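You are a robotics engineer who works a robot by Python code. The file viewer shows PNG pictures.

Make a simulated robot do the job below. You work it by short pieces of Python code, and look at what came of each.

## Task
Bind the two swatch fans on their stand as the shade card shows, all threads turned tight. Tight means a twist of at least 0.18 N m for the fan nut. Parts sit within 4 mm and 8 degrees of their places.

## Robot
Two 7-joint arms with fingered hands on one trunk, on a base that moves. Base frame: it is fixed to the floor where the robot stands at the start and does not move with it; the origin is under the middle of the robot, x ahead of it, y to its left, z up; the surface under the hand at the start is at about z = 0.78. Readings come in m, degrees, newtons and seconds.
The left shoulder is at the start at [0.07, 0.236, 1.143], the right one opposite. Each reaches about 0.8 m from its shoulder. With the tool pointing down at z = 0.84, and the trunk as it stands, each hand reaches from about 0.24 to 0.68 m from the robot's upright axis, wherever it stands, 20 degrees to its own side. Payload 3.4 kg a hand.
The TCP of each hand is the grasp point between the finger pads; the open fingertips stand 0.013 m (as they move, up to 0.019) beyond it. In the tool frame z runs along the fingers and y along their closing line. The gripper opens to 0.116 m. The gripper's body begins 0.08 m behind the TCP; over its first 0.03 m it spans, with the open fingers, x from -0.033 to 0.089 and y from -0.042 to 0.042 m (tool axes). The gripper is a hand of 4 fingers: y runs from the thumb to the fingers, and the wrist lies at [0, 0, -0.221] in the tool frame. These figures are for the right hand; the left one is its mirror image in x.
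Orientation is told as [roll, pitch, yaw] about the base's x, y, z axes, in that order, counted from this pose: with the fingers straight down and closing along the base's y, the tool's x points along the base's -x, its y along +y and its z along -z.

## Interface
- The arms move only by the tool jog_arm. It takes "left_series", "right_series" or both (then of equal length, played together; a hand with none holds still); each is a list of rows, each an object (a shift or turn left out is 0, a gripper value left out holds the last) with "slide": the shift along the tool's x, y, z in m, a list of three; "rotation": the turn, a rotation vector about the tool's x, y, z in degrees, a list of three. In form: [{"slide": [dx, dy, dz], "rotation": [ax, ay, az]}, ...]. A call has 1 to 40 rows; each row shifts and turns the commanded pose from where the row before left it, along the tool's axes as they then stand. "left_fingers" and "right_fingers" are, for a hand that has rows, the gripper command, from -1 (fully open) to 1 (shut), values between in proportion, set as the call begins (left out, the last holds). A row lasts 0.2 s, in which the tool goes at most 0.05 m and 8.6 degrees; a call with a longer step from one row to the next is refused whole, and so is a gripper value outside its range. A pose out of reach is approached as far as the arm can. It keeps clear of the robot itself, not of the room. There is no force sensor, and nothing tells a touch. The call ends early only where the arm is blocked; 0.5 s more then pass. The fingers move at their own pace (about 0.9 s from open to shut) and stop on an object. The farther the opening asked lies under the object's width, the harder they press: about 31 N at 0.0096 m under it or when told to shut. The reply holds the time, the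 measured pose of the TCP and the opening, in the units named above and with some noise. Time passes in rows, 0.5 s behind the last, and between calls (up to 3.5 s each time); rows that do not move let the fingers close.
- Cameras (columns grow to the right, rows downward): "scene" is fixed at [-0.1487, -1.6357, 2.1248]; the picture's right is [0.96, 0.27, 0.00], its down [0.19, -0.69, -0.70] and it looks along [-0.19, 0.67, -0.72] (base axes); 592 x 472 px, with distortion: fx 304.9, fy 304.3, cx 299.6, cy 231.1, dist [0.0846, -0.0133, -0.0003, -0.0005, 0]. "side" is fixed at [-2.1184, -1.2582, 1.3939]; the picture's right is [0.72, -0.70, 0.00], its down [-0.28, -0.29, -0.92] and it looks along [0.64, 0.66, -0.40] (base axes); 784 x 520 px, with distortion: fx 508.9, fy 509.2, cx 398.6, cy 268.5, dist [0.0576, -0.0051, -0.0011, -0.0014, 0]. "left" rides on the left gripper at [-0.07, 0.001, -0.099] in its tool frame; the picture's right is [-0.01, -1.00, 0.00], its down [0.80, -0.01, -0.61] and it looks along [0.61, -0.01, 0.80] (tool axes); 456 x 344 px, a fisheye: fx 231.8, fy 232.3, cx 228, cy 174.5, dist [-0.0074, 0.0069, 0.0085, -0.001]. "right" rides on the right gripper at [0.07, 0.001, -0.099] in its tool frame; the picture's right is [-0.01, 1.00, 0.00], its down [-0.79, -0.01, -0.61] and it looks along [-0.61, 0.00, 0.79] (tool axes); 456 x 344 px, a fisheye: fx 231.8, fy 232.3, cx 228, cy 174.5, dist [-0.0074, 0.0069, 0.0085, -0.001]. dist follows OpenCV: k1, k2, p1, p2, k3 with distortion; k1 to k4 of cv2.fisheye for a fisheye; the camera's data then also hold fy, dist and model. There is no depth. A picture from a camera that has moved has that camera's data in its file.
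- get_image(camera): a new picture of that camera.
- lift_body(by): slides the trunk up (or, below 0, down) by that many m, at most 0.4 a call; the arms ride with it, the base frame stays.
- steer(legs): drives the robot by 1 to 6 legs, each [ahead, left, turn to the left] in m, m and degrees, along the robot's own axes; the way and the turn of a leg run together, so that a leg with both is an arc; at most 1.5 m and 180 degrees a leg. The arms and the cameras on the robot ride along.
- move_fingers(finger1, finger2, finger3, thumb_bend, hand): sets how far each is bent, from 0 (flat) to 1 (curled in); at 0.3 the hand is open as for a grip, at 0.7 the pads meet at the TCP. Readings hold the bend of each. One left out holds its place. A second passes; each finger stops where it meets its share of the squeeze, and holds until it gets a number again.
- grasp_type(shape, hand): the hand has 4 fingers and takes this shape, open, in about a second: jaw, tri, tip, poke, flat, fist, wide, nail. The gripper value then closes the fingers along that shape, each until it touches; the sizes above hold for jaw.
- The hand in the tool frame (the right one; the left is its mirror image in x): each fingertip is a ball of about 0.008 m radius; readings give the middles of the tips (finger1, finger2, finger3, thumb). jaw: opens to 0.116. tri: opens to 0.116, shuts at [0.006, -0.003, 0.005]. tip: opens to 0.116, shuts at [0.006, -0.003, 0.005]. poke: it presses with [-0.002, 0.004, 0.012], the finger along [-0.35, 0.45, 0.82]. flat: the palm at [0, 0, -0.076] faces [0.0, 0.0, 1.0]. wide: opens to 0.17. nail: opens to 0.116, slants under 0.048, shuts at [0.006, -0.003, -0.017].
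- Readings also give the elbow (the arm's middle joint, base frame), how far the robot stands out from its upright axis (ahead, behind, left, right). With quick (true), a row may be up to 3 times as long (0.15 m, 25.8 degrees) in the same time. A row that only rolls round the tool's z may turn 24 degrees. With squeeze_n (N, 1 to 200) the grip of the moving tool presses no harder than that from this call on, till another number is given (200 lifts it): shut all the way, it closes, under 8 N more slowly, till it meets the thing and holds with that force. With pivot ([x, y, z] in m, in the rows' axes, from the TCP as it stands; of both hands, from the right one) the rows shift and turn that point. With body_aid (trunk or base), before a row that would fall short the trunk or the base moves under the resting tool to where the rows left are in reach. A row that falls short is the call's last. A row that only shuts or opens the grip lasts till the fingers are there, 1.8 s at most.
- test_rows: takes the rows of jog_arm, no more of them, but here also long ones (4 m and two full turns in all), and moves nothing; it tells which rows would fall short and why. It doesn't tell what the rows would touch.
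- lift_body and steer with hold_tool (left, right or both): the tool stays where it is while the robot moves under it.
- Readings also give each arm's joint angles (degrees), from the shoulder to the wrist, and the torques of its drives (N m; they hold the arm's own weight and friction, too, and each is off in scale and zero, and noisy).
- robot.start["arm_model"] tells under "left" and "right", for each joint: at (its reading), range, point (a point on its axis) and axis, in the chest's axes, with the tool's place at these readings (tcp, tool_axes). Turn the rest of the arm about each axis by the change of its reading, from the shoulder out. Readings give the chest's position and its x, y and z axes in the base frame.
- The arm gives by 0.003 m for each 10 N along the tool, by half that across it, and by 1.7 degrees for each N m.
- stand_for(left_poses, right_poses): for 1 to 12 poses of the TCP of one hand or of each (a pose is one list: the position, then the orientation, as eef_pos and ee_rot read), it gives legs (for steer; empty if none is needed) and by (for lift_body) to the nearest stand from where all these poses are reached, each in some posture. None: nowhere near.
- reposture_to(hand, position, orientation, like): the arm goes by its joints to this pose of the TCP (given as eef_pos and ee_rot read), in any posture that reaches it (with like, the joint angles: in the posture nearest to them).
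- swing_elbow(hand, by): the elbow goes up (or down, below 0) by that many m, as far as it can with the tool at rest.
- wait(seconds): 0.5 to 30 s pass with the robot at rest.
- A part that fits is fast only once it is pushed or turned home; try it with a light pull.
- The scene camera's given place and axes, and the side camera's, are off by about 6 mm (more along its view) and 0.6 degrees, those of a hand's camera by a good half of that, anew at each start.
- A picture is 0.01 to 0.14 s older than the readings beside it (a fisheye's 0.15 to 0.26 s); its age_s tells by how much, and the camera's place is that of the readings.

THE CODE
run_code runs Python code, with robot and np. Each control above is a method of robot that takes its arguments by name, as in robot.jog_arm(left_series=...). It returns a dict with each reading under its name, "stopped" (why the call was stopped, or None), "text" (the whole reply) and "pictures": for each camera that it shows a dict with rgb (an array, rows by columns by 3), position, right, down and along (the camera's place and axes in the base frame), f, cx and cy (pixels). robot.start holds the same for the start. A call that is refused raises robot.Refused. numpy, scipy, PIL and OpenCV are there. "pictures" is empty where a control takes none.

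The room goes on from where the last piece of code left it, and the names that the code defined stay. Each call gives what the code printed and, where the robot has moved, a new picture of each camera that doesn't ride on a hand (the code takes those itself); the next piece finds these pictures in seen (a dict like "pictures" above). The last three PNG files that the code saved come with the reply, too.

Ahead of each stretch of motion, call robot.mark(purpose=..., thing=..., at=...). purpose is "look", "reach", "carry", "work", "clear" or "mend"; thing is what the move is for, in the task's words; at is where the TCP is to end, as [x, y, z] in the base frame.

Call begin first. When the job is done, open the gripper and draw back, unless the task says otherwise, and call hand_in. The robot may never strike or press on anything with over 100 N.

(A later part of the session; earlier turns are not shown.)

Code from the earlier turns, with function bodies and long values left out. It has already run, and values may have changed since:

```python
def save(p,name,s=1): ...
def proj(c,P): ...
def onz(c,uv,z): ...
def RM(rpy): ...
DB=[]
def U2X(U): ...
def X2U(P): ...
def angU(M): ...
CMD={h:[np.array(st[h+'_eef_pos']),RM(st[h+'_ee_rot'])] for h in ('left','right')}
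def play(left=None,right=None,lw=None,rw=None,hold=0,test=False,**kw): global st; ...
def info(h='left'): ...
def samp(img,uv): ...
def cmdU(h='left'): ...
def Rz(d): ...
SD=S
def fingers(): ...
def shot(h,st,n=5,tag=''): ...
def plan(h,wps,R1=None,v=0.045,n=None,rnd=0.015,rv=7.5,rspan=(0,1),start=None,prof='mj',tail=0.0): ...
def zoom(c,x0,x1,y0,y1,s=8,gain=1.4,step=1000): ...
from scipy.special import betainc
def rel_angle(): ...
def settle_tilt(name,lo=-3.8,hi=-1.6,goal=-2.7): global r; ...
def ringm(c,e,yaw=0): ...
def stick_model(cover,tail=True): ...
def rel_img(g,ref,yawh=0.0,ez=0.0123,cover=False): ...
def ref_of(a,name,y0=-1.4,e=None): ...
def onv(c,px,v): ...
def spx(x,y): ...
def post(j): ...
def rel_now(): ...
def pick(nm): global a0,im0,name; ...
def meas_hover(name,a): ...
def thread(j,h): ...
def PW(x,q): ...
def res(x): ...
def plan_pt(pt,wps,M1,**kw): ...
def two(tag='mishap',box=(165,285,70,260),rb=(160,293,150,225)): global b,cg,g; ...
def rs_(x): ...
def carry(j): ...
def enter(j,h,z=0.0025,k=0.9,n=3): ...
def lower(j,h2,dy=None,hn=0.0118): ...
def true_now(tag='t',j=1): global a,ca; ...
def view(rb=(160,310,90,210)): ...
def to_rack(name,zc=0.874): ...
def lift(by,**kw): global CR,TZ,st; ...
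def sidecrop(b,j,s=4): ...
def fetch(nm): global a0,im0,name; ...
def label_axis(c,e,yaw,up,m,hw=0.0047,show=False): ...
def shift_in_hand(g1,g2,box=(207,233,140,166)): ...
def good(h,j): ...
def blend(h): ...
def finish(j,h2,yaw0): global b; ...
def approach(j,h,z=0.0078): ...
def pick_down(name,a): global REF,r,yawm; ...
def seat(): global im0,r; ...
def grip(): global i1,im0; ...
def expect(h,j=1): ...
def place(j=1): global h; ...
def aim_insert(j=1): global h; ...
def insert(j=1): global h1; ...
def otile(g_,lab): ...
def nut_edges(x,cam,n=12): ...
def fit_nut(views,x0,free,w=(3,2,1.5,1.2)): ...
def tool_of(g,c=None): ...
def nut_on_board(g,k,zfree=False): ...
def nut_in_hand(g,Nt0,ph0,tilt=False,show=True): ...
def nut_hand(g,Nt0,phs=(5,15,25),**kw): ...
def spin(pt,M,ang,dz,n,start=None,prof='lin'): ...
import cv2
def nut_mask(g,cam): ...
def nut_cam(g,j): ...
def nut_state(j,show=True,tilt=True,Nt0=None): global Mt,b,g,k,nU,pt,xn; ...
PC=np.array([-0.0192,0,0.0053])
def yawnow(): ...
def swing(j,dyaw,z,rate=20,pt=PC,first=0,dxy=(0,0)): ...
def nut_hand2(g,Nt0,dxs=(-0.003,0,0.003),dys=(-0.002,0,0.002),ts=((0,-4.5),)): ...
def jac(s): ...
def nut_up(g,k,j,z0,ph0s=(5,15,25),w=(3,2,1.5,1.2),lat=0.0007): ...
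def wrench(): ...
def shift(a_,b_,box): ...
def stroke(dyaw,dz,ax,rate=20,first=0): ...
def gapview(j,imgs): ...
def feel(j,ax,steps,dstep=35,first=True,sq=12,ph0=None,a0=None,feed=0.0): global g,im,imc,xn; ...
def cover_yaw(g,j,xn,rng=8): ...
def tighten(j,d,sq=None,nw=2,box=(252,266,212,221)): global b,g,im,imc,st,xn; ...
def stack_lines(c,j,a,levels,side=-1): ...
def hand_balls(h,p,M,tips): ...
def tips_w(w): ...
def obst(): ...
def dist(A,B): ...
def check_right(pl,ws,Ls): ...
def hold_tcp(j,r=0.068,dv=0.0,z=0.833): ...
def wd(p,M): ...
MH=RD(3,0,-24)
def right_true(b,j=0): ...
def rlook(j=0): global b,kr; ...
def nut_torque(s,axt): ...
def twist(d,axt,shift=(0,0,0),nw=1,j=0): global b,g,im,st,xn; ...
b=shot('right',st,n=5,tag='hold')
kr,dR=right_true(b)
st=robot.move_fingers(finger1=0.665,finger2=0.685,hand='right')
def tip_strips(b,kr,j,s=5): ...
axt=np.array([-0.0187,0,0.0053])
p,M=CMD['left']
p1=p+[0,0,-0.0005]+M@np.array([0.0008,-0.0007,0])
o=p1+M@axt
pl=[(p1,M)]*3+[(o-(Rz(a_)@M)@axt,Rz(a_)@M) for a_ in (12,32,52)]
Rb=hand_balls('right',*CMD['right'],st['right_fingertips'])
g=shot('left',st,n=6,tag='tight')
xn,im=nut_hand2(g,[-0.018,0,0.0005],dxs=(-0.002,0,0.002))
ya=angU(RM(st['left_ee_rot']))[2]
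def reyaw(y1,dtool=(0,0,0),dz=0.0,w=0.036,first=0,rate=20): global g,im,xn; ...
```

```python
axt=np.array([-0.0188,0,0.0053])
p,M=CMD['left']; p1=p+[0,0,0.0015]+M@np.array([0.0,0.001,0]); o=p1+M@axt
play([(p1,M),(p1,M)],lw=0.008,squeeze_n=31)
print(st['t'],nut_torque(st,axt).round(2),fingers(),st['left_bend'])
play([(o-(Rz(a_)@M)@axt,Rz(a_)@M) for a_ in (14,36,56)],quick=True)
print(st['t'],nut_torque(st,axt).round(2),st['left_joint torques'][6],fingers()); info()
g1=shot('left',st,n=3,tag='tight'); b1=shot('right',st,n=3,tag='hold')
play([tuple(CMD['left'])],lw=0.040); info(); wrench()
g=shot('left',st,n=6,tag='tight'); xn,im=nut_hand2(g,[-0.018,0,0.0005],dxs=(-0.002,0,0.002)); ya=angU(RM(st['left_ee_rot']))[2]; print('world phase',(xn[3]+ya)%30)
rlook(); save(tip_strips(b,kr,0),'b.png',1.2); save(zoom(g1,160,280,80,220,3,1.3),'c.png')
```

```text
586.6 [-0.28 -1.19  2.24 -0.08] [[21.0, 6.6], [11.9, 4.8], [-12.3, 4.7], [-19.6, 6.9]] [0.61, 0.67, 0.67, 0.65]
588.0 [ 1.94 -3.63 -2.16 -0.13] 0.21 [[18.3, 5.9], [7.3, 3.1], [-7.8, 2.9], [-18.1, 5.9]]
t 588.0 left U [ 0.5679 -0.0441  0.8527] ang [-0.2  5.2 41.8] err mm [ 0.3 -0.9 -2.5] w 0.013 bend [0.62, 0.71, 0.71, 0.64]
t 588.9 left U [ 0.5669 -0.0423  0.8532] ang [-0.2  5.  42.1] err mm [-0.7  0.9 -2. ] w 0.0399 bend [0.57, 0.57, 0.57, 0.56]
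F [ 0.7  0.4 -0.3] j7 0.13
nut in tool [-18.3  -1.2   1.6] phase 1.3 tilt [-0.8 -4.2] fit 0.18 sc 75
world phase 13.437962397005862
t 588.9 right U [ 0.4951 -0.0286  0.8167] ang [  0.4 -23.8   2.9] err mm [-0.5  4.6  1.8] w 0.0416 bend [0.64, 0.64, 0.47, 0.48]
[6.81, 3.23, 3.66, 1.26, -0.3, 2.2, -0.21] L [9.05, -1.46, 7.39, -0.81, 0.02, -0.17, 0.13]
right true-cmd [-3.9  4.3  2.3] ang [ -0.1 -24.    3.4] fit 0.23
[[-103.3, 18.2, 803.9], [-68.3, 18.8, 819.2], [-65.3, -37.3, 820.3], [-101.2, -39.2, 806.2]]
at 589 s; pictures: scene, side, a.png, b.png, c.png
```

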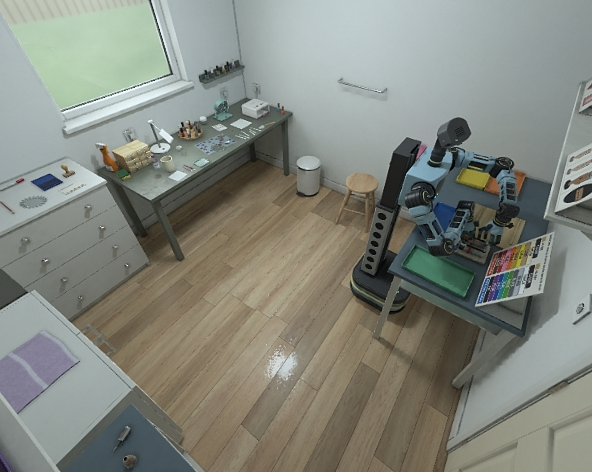

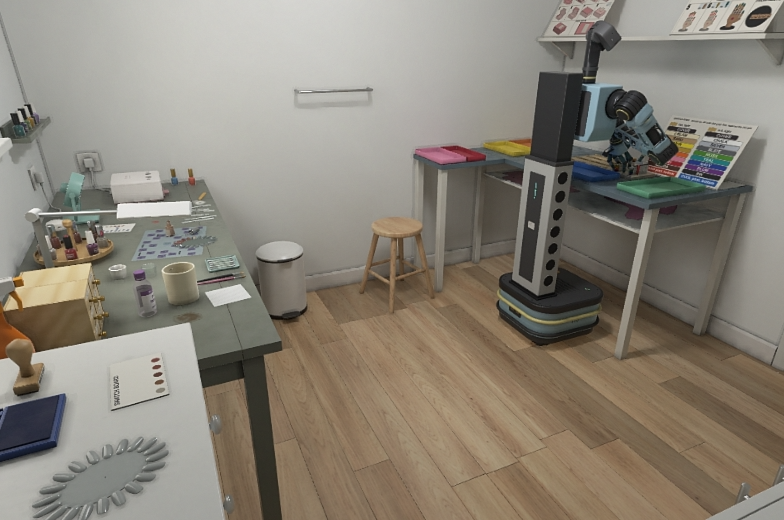

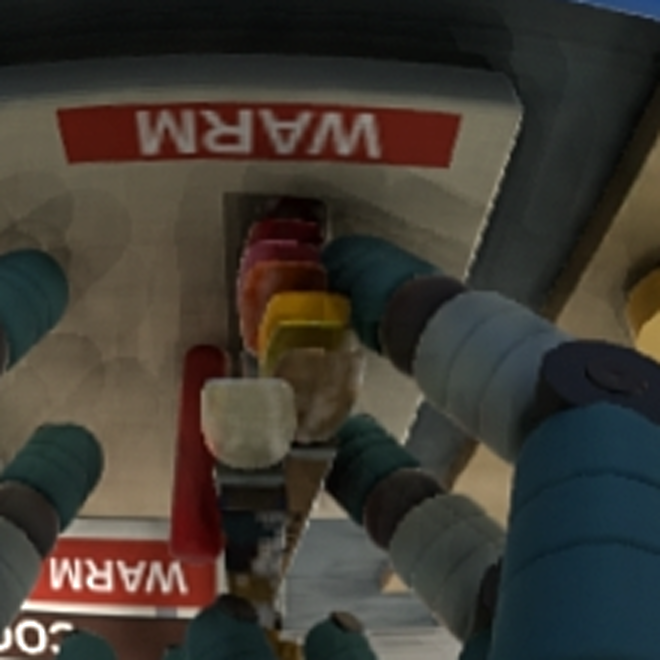

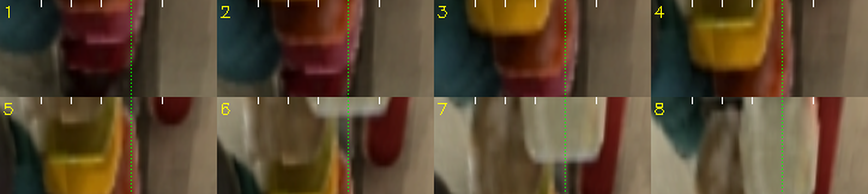

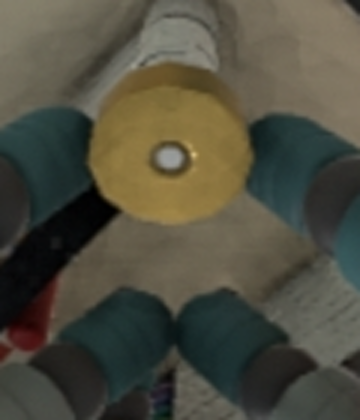

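```python
robot.mark(purpose='mend',thing='WARM swatch fan',at=list(map(float,CMD['right'][0])))
pl=plan('right',[cmdU('right')+[0,-0.004,-0.001]],MH,n=2)
play(right=pl,squeeze_n=31); print(st['right_joint torques'],st['right_bend'])
st=robot.move_fingers(finger1=0.675,finger2=0.70,hand='right')
rlook(); save(tip_strips(b,kr,0),'b.png',1.2)
g=shot('left',st,n=6,tag='tight'); xn,im=nut_hand2(g,[-0.018,0,0.0005],dxs=(-0.002,0,0.002)); ya=angU(RM(st['left_ee_rot']))[2]; print('world phase',(xn[3]+ya)%30)
```

```text
[6.04, 5.37, 3.32, 0.14, -0.26, 2.91, -0.27] [0.64, 0.64, 0.47, 0.48]
t 590.5 right U [ 0.4954 -0.0311  0.8158] ang [  0.7 -23.8   2.8] err mm [-0.2  6.1  1.9] w 0.0422 bend [0.64, 0.64, 0.47, 0.48]
[6.36, 5.48, 3.12, -0.11, -0.37, 3.11, -0.23] L [9.73, -1.33, 7.54, -0.64, 0.04, -0.14, 0.04]
right true-cmd [-4.   6.7  3.6] ang [  0.2 -23.9   3.4] fit 0.23
[[-103.6, 15.9, 804.0], [-68.0, 18.1, 818.1], [-65.3, -38.9, 820.4], [-101.3, -40.8, 806.3]]
nut in tool [-18.3  -1.2   1.6] phase 1.1 tilt [-1. -4.] fit 0.15 sc 75
world phase 13.177942514137655
at 591 s; pictures: scene, side, a.png, b.png
```

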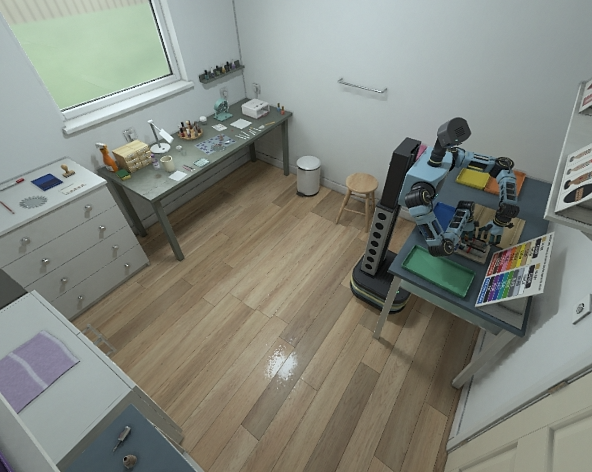

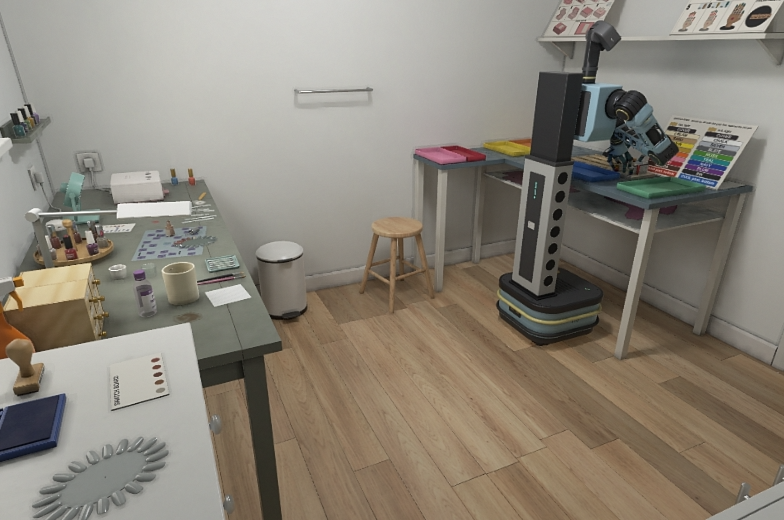

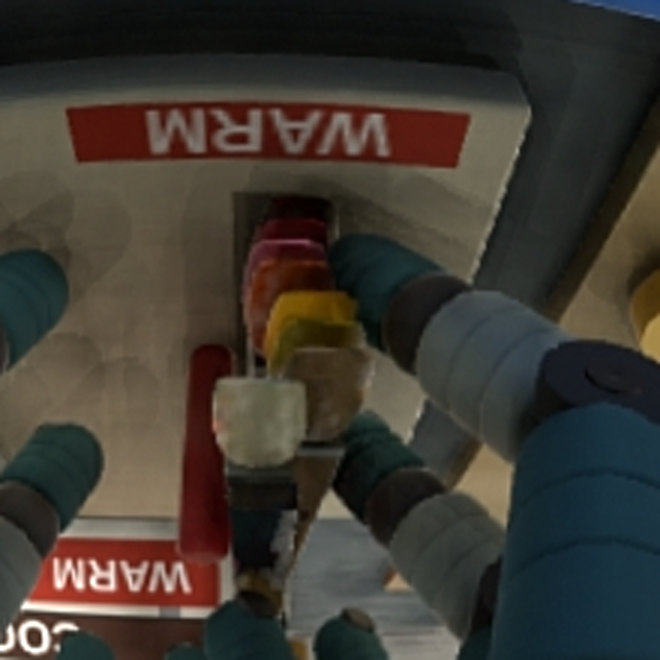

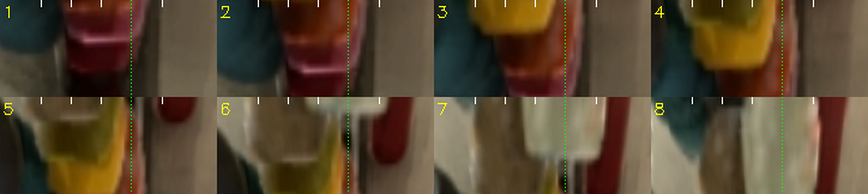

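```python
st=robot.move_fingers(finger1=0.585,finger2=0.585,hand='right')
rlook(); save(tip_strips(b,kr,0),'b.png',1.2)
g=shot('left',st,n=6,tag='tight'); xn,im=nut_hand2(g,[-0.018,0,0.0005],dxs=(-0.002,0,0.002)); ya=angU(RM(st['left_ee_rot']))[2]; print('world phase',(xn[3]+ya)%30)
```

```text
t 592.0 right U [ 0.4954 -0.0351  0.8189] ang [  0.7 -23.8   2.8] err mm [-0.2  2.   5. ] w 0.0505 bend [0.58, 0.58, 0.47, 0.48]
[5.05, 2.13, 2.17, 0.51, 0.18, 0.9, -0.23] L [8.83, -0.78, 7.24, -0.97, 0.04, -0.2, 0.08]
right true-cmd [-3.9  2.1  4.3] ang [ -0.  -24.    3.4] fit 0.23
[[-102.4, 19.0, 802.6], [-69.8, 23.5, 821.5], [-65.4, -43.5, 821.3], [-101.3, -45.4, 807.1]]
nut in tool [-19.4  -0.4   1.7] phase 0.9 tilt [ 0.  -4.1] fit 0.20 sc 69
world phase 12.963016717588204
at 592 s; pictures: scene, side, a.png, b.png
```

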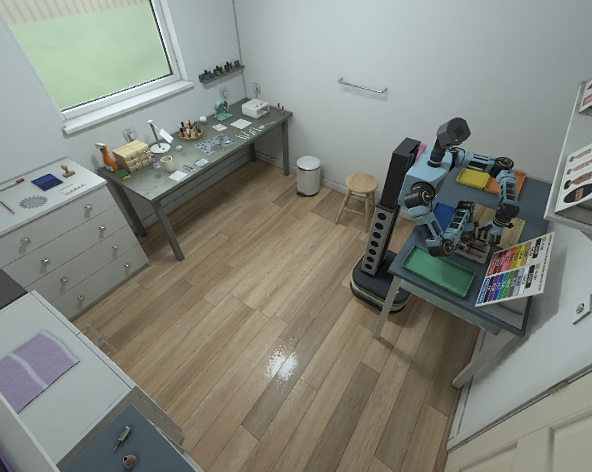

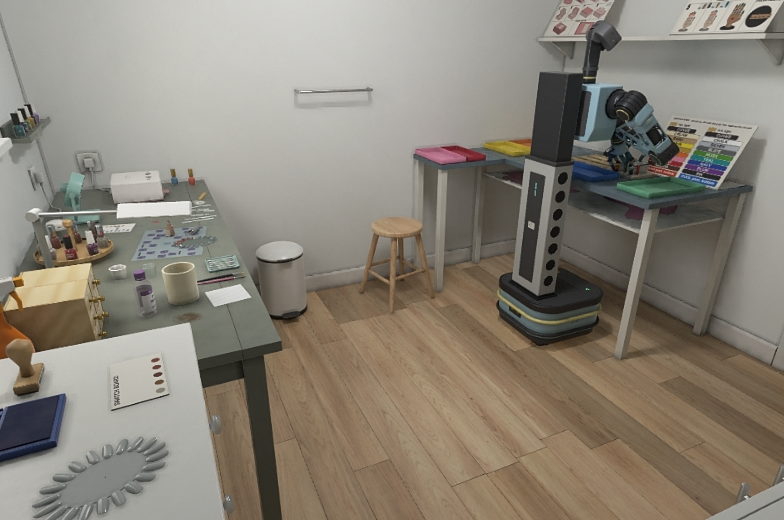

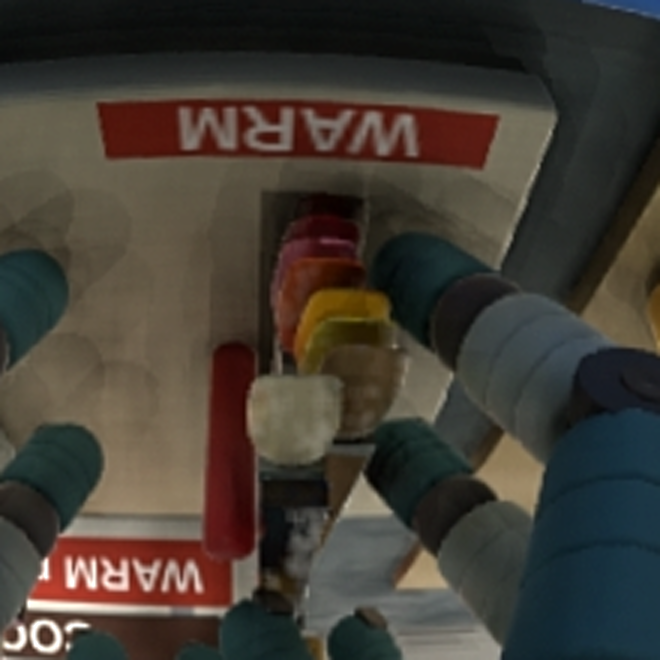

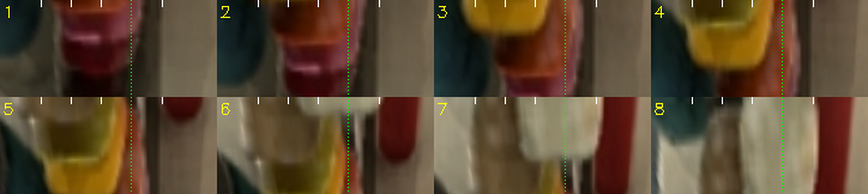

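```python
pl=plan('right',[cmdU('right')+[0,0.001,0.0058]],MH,n=2)
play(right=pl); info('right'); print(st['right_joint torques'],st['right_bend'])
st=robot.move_fingers(finger2=0.70,hand='right')
rlook(); save(tip_strips(b,kr,0),'b.png',1.2); print(st['right_fingertips'])
```

```text
t 592.9 right U [ 0.4963 -0.0365  0.819 ] ang [  0.1 -23.8   2.9] err mm [ 0.6 -0.4 -0.7] w 0.052 bend [0.58, 0.58, 0.47, 0.48]
[7.97, -2.6, 4.36, 3.73, -0.27, -0.04, -0.06] [0.58, 0.58, 0.47, 0.48]
t 594.2 right U [ 0.4952 -0.0342  0.8212] ang [  0.  -24.    3.2] err mm [-0.4  2.   1.5] w 0.0521 bend [0.57, 0.67, 0.47, 0.48]
[7.42, 0.85, 4.2, 1.77, -0.37, 1.02, 0.0] L [9.58, -1.44, 6.94, -0.26, 0.08, -0.18, 0.09]
right true-cmd [-4.1  2.   2.1] ang [ -0.4 -24.3   3.8] fit 0.21
[[-104.1, 22.7, 808.7], [-69.1, 10.1, 824.9], [-65.4, -42.6, 825.3], [-101.3, -44.7, 811.0]]
[[0.0188, 0.0267, 0.0057], [-0.0189, 0.0118, 0.0051], [-0.0193, -0.041, 0.0052], [0.0193, -0.0408, 0.0035]]
at 594 s; pictures: scene, side, a.png, b.png
```

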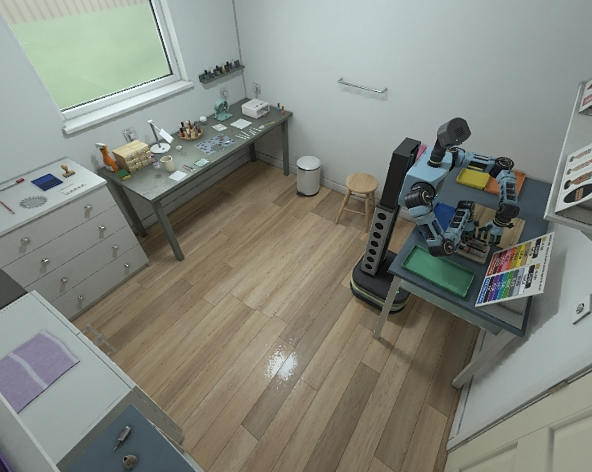

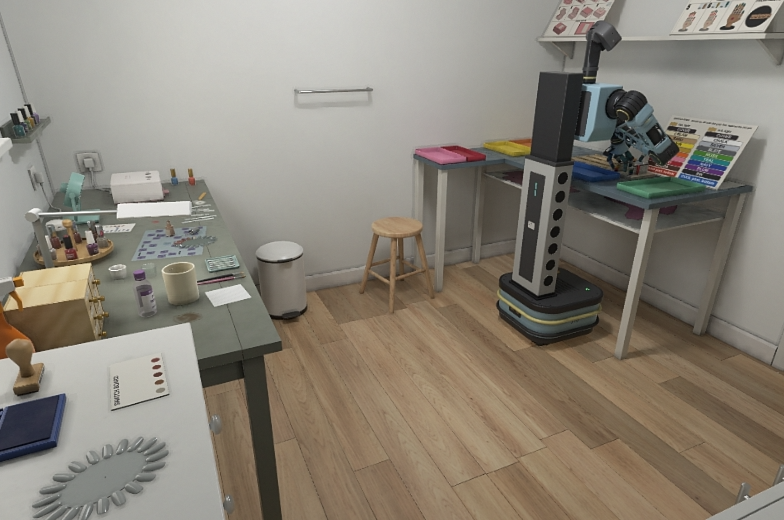

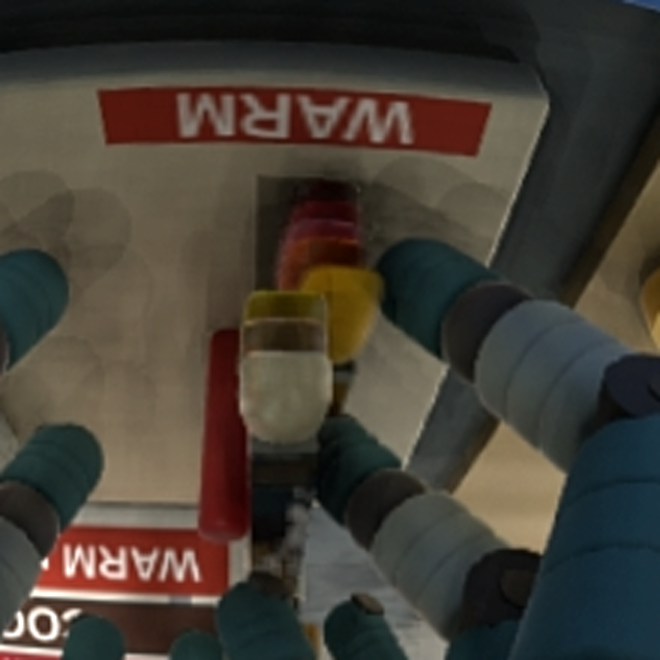

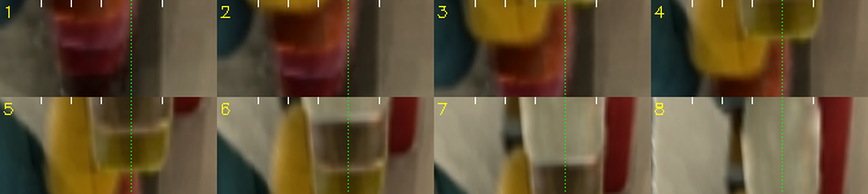

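```python
st=robot.move_fingers(finger1=0.675,hand='right')
rlook(); save(tip_strips(b,kr,0),'b.png',1.2)
g=shot('left',st,n=6,tag='tight'); xn,im=nut_hand2(g,[-0.018,0,0.0005],dxs=(-0.002,0,0.002)); ya=angU(RM(st['left_ee_rot']))[2]; print('world phase',(xn[3]+ya)%30)
```

```text
t 599.2 right U [ 0.4956 -0.034   0.8213] ang [  0.1 -24.1   3.2] err mm [-0.   2.2  1.6] w 0.0408 bend [0.65, 0.68, 0.47, 0.48]
[7.45, 1.6, 4.31, 1.5, -0.53, 1.29, -0.02] L [9.16, -0.73, 7.27, -0.47, 0.05, -0.14, 0.11]
right true-cmd [-4.   2.7  1.9] ang [ -0.5 -24.3   3.7] fit 0.18
[[-104.3, 11.7, 808.9], [-69.5, 10.6, 824.9], [-65.4, -41.9, 825.2], [-101.2, -44.0, 810.8]]
nut in tool [-19.   -0.7   1.5] phase 16.9 tilt [-0.6 -3.9] fit 0.19 sc 70
world phase 29.010763459348404
at 600 s; pictures: scene, side, a.png, b.png
```

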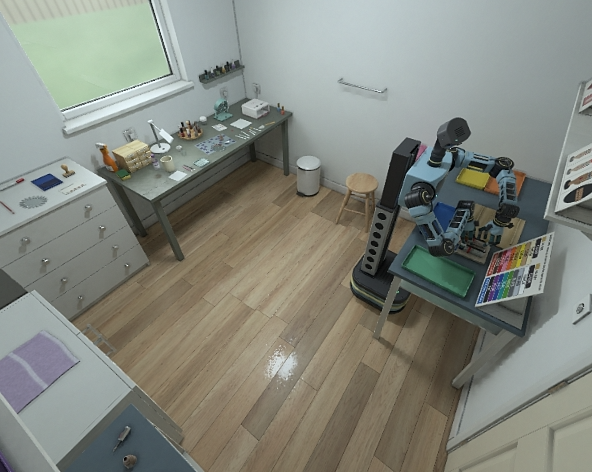

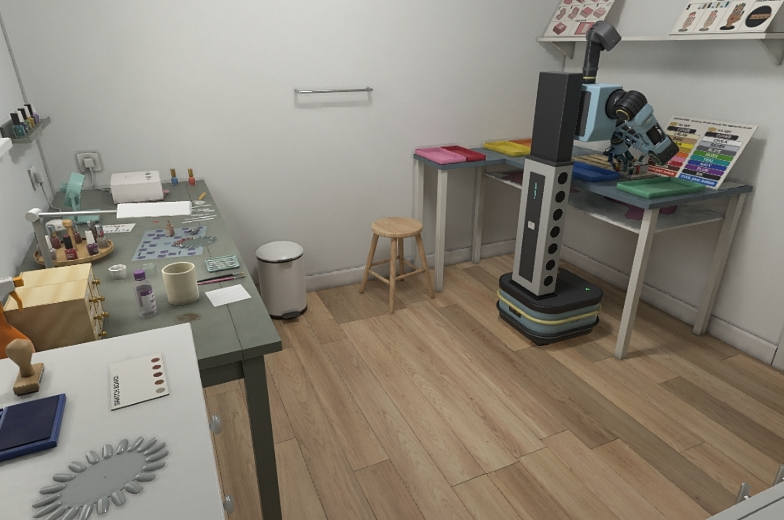

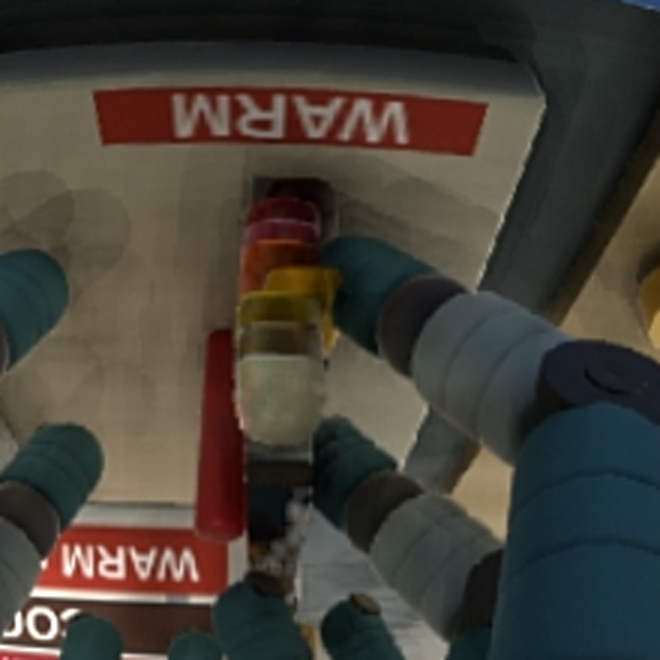

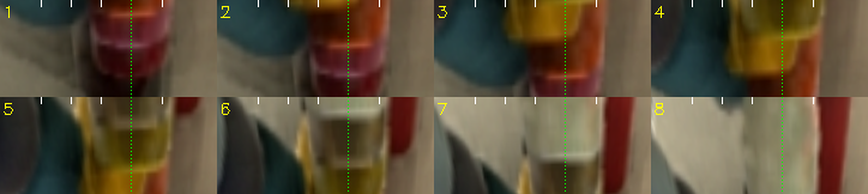

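```python
g=shot('left',st,n=8,tag='tight'); xn,im=nut_hand2(g,[-0.018,0,0.0005],dxs=(-0.002,0,0.002)); ya=angU(RM(st['left_ee_rot']))[2]; print('world phase',(xn[3]+ya)%30)
H=[c for c in DB if c['tag']=='tight' and c['hand']=='left']
save(np.hstack([zoom(c,180,255,95,170,6,1.3) for c in (H[-3],H[-1])]),'a.png')
b=shot('right',st,n=8,tag='hold'); kr,_=right_true(b); save(tip_strips(b,kr,0),'b.png',1.2)
RR=[c for c in DB if c['hand']=='right']
save(np.hstack([zoom(c,190,262,205,285,6,2.0)[::-1,::-1] for c in (RR[-4],RR[-1])]),'c.png')
```

```text
nut in tool [-19.1  -0.6   1.4] phase 20.3 tilt [-0.2 -4. ] fit 0.17 sc 73
world phase 2.4268881041506773
right true-cmd [-4.1  2.8  1.9] ang [ -0.6 -24.4   3.7] fit 0.20
[[-104.4, 11.8, 808.9], [-69.6, 10.6, 824.9], [-65.5, -41.8, 825.2], [-101.3, -43.9, 810.9]]
at 608 s; pictures: a.png, b.png, c.png
```

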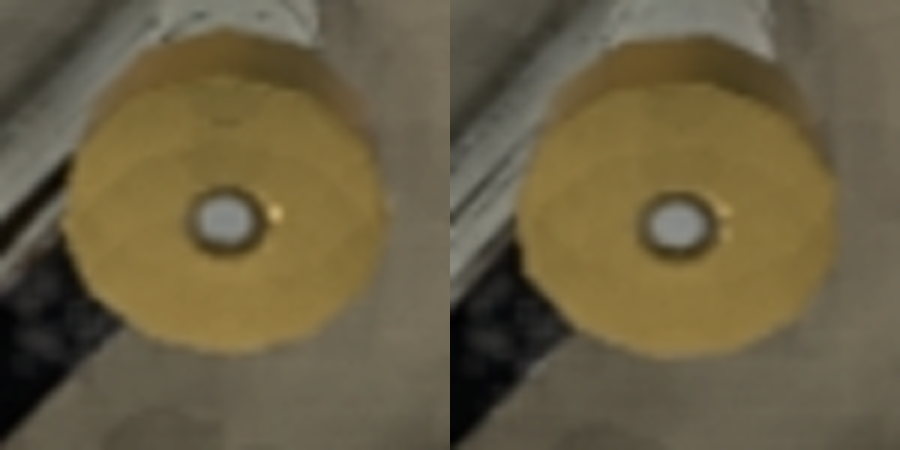

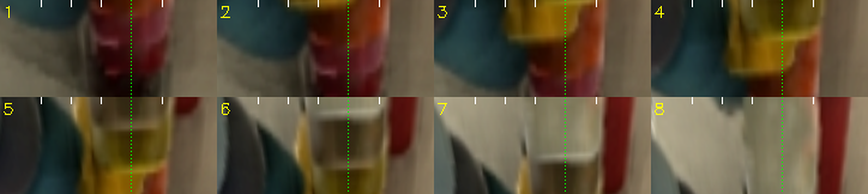

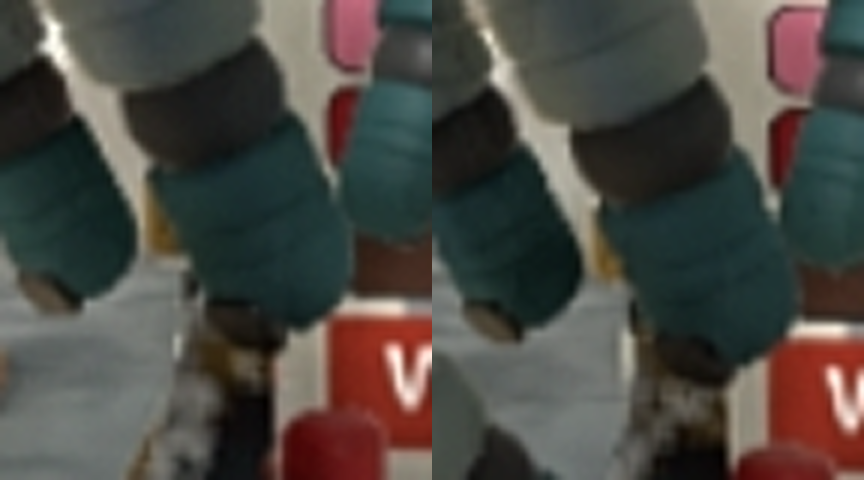

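```python
st=robot.move_fingers(finger1=0.624,finger2=0.655,hand='right')
rlook(); save(tip_strips(b,kr,0),'b.png',1.2)
g=shot('left',st,n=6,tag='tight'); xn,im=nut_hand2(g,[-0.018,0,0.0005],dxs=(-0.002,0,0.002)); ya=angU(RM(st['left_ee_rot']))[2]; print('world phase',(xn[3]+ya)%30); info()
```

```text
t 612.1 right U [ 0.497  -0.0349  0.8204] ang [  0.1 -24.    3. ] err mm [1.3 1.3 0.7] w 0.0462 bend [0.61, 0.64, 0.47, 0.48]
[7.11, -1.44, 4.43, 3.25, -0.19, 0.19, -0.05] L [9.17, -0.91, 7.69, -0.72, 0.03, -0.18, 0.12]
right true-cmd [-3.   0.2  1.1] ang [ -0.5 -24.1   3.6] fit 0.17
[[-103.2, 13.7, 808.0], [-68.0, 12.8, 823.3], [-64.5, -44.4, 824.2], [-100.4, -46.5, 810.1]]
nut in tool [-19.6   0.2   1.3] phase 20.9 tilt [-0.5 -4. ] fit 0.17 sc 75
world phase 2.8590846759023947
t 612.1 left U [ 0.5684 -0.0442  0.8539] ang [-0.1  5.  42. ] err mm [ 0.8 -1.1 -1.3] w 0.0405 bend [0.57, 0.56, 0.57, 0.56]
at 612 s; pictures: scene, side, a.png, b.png
```

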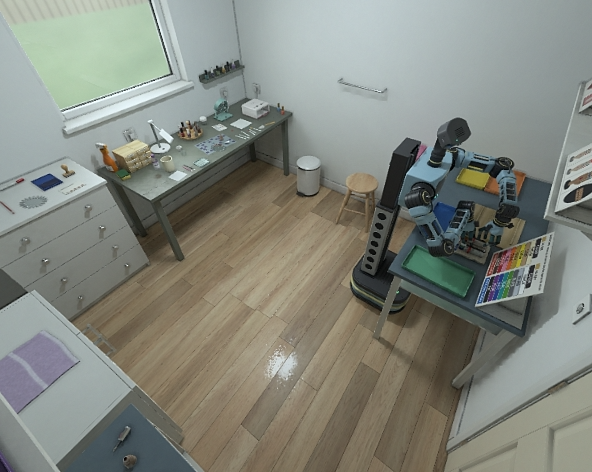

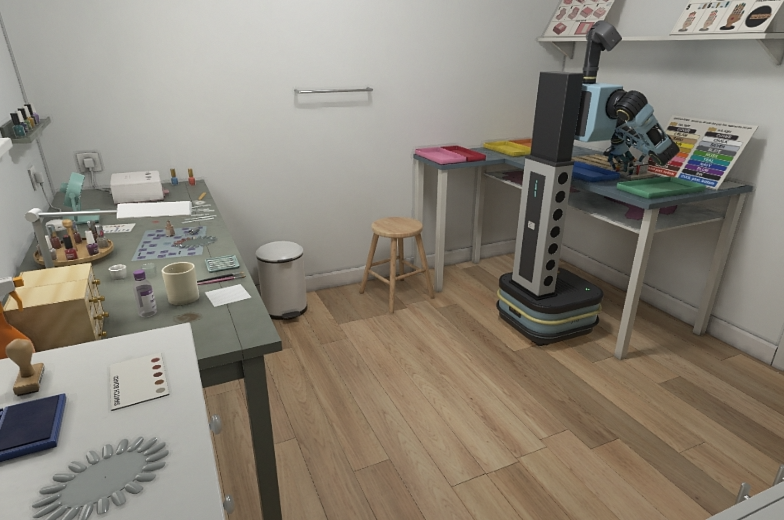

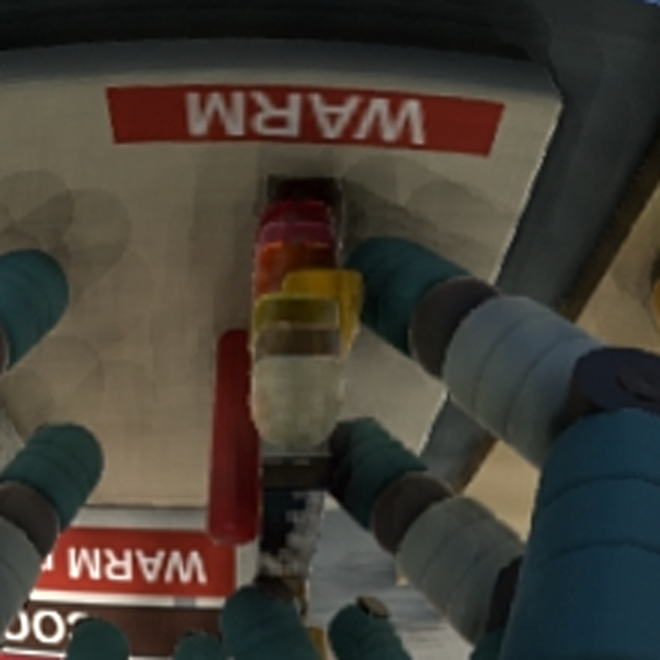

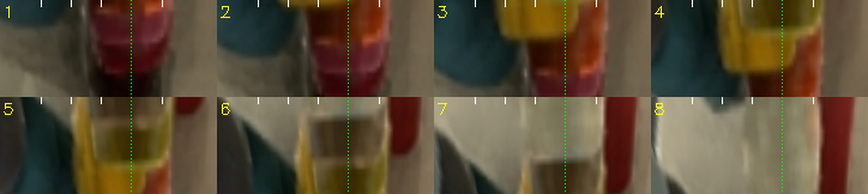

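```python
robot.mark(purpose='work',thing='fan nut',at=list(map(float,CMD['left'][0])))
p,M=CMD['left']; p1=p+[0,0,-0.0003]+M@np.array([-0.0012,0.0,0])
play([(p1,M)])
g=shot('left',st,n=4,tag='tight'); xn,im=nut_hand2(g,[-0.018,0,0.0005],dxs=(-0.002,0,0.002))
axt=np.array([-0.0188,0,0.0053])
play([tuple(CMD['left'])],lw=0.012,squeeze_n=14)
print(st['t'],nut_torque(st,axt).round(2),fingers())
twist(14,axt,nw=0)
kr,_=right_true(b); save(tip_strips(b,kr,0),'b.png',1.2)
```

```text
nut in tool [-17.7  -0.    1.2] phase 19.9 tilt [-0.4 -4.2] fit 0.15 sc 77
615.1 [ 0.25  0.42 18.86 -0.01] [[10.4, 2.5], [3.8, 0.2], [-6.6, 0.9], [-9.7, 2.2]]
nut in tool [-20.6  -0.4  -2.6] phase 10.5 tilt [-1.4 13.9] fit 0.11 sc 25
t 616.4 left U [ 0.5676 -0.0406  0.8615] ang [-0.4  4.1 28. ] err mm [ 1.7 -1.9  6.7] w 0.0123 bend [0.68, 0.69, 0.69, 0.66]
[[12.2, 4.0], [10.1, 2.6], [-11.2, 2.5], [-11.9, 3.2]] world phase 8.5 j7 [0.01]
F,T [[0.46, -0.88, 19.04, 0.02]]
right true-cmd [-4.2  0.2  1.5] ang [ -0.4 -24.1   3.6] fit 0.27
[[-104.4, 13.6, 808.4], [-69.2, 12.7, 823.7], [-65.7, -44.4, 824.6], [-101.5, -46.5, 810.4]]
at 616 s; pictures: scene, side, a.png, b.png
```

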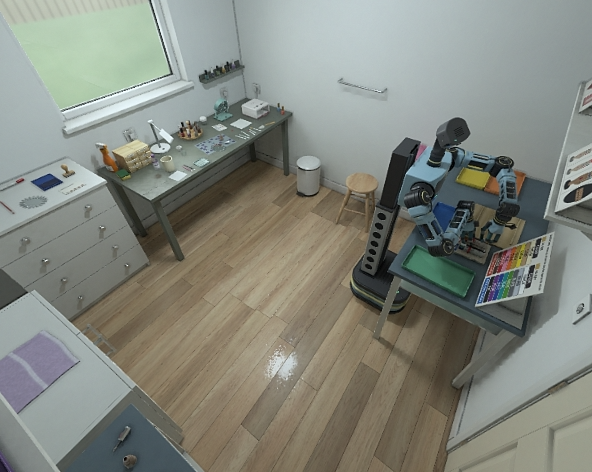

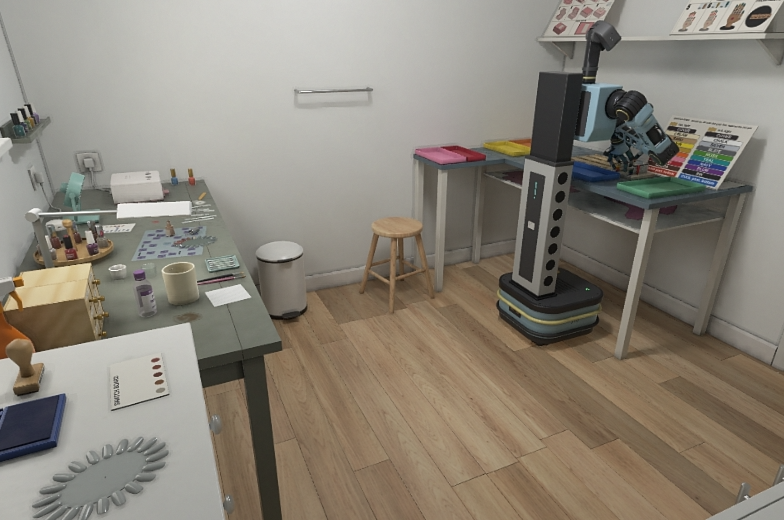

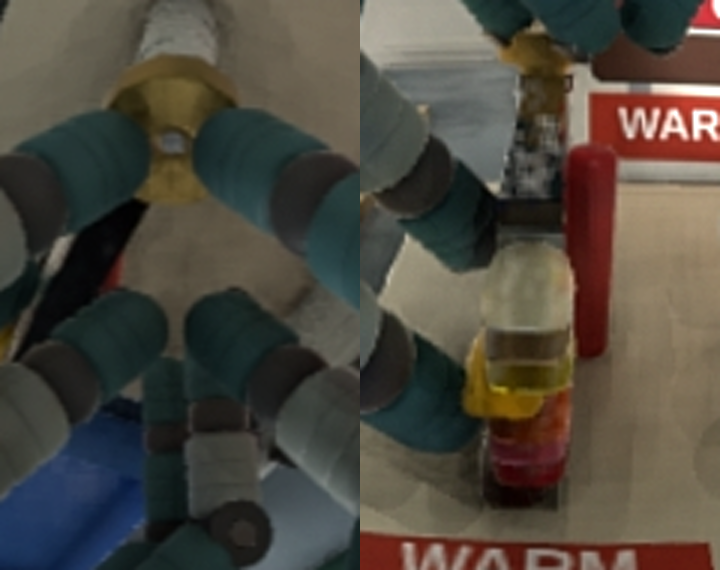

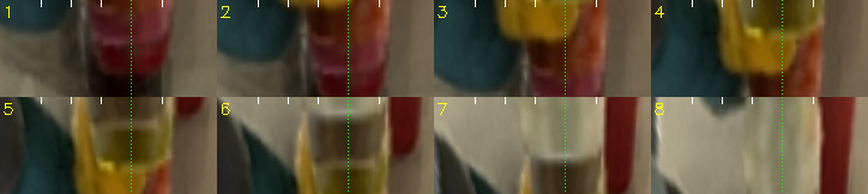

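```python
robot.mark(purpose='mend',thing='fan nut',at=list(map(float,CMD['left'][0])))
p,M=CMD['left']; o=p+M@PC
play([(p+[0,0,0.009],M)]*2,lw=0.040)
g=shot('left',st,n=5,tag='tight'); xn,im=nut_hand2(g,[-0.018,0,0.009],dxs=(-0.002,0,0.002)); ya=angU(RM(st['left_ee_rot']))[2]; print('world phase',(xn[3]+ya)%30); info()
b=shot('right',st,n=8,tag='hold')
save(np.hstack([zoom(g,160,280,80,270,3,1.3),zoom(b,165,285,100,290,3,2.0)[::-1,::-1]]),'a.png')
```

```text
nut in tool [-19.3  -0.6   9.7] phase 8.1 tilt [-0.3 -4.9] fit 0.15 sc 63
world phase 6.163408900163461
t 617.5 left U [ 0.5665 -0.0398  0.863 ] ang [ 0.1  4.9 28.1] err mm [ 0.5 -1.1 -0.8] w 0.0379 bend [0.57, 0.56, 0.56, 0.57]
at 618 s; pictures: scene, side, a.png
```

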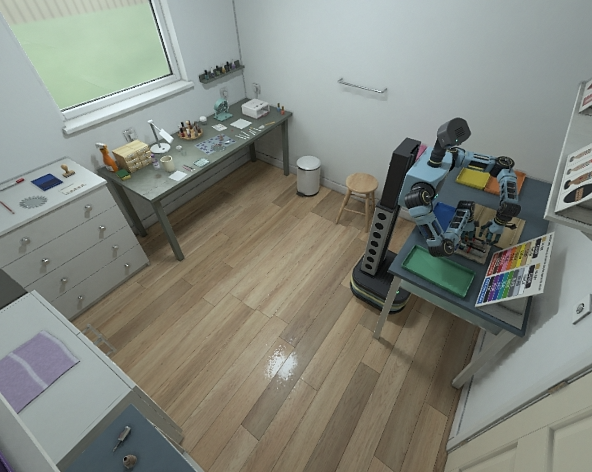

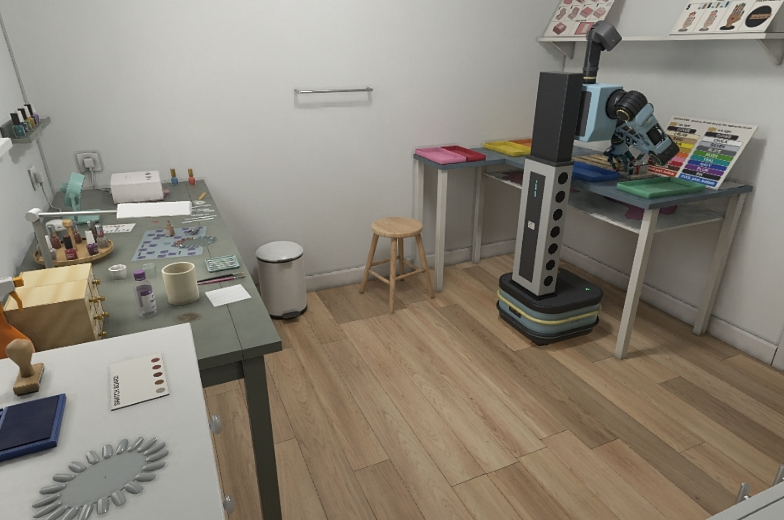

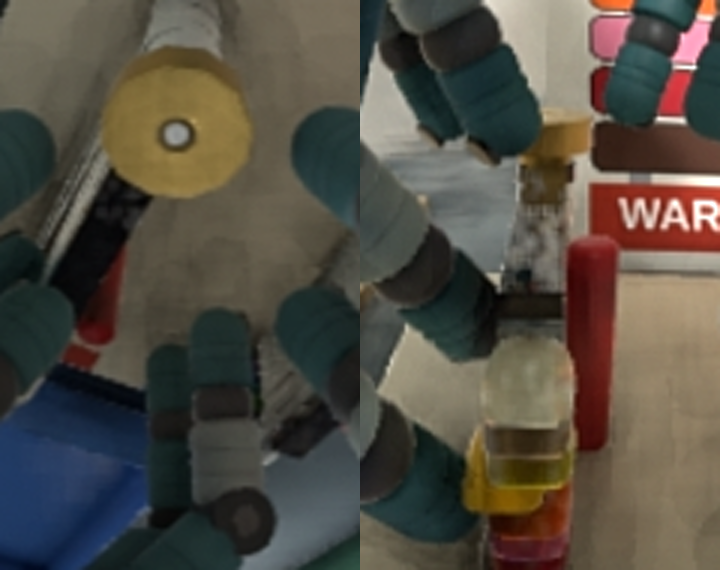

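```python
st=robot.move_fingers(finger2=0.73,finger3=0.73,hand='left')
p,M=CMD['left']; o=p+M@PC; o2=o+M@np.array([-0.0004,-0.0004,0])+[0,0,-0.0095]; y0=yawnow(); y1=45
pl=[((o+(o2-o)*f)-(Rz((y1-y0)*f)@M)@PC,Rz((y1-y0)*f)@M) for f in (0.25,0.7,1)]
play(pl,squeeze_n=31); info(); wrench(); print(fingers())
g=shot('left',st,n=5,tag='tight'); xn,im=nut_hand2(g,[-0.018,0,0.0],dxs=(-0.002,0,0.002)); ya=angU(RM(st['left_ee_rot']))[2]; print('world phase',(xn[3]+ya)%30)
b=shot('right',st,n=8,tag='hold')
save(np.hstack([zoom(g,160,280,80,270,3,1.3),zoom(b,165,285,100,290,3,2.0)[::-1,::-1]]),'a.png')
```

```text
t 620.4 left U [ 0.5704 -0.045   0.8513] ang [ 0.1  4.8 45. ] err mm [ 0.7 -1.7 -2.9] w 0.0399 bend [0.56, 0.71, 0.71, 0.57]
F [ 0.5  0.2 -1.1] j7 0.08
[[28.0, 4.4], [7.0, 2.8], [-6.5, 3.7], [-27.6, 4.7]]
nut in tool [-17.1   0.1  -0.3] phase 22.2 tilt [-0.3 -4.1] fit 0.16 sc 73
world phase 7.249663008341884
at 620 s; pictures: scene, side, a.png
```

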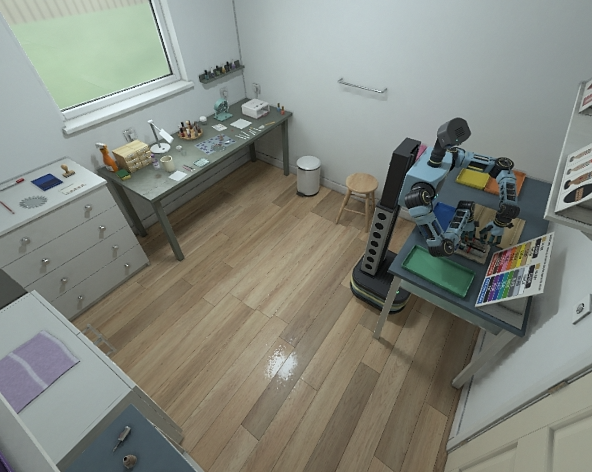

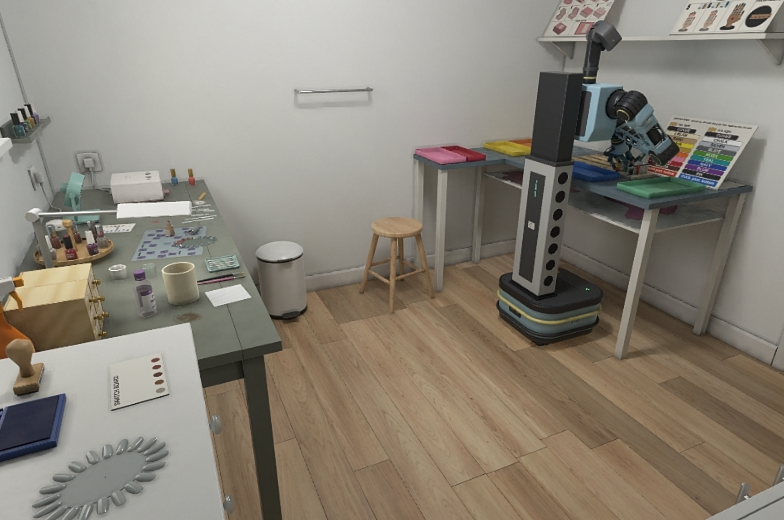

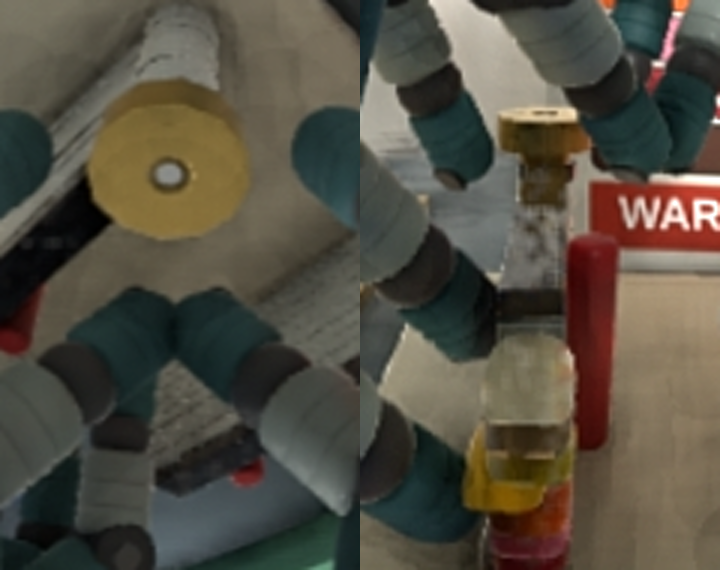

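```python
p,M=CMD['left']; play([(p+M@np.array([0.0011,0,0]),M)])
st=robot.move_fingers(finger1=0.662,thumb_bend=0.662,hand='left')
axt=np.array([-0.0188,0,0.0053]); info(); print(st['t'],nut_torque(st,axt).round(2),fingers())
g=shot('left',st,n=5,tag='tight'); xn,im=nut_hand2(g,[-0.018,0,0.0],dxs=(-0.002,0,0.002)); ya=angU(RM(st['left_ee_rot']))[2]; print('world phase',(xn[3]+ya)%30)
ok=abs(nut_torque(st,axt)[2])<7
if ok:
    twist(10,axt,nw=0)
```

```text
t 621.7 left U [ 0.5695 -0.0439  0.8539] ang [-0.1  4.5 45. ] err mm [ 0.5  0.2 -0.4] w 0.0195 bend [0.63, 0.71, 0.71, 0.65]
621.7 [ 2.79 -0.62  5.91 -0.11] [[18.3, 5.7], [7.0, 2.8], [-6.5, 3.7], [-17.7, 4.7]]
nut in tool [-18.2   0.1   3.4] phase 5.4 tilt [ 0.4 -3.3] fit 0.16 sc 52
world phase 20.38856370610622
nut in tool [-17.6  -0.1   3.3] phase 9.8 tilt [-0.4 -2.7] fit 0.25 sc 51
t 622.7 left U [ 0.5677 -0.0401  0.8538] ang [-0.1  4.5 35.1] err mm [ 0.8  1.6 -0.5] w 0.0196 bend [0.63, 0.71, 0.71, 0.65]
[[18.3, 5.7], [7.0, 2.8], [-6.5, 3.7], [-17.6, 5.8]] world phase 14.9 j7 [0.02]
F,T [[2.0, -1.05, 5.84, 0.01]]
at 623 s; pictures: scene, side, a.png
```

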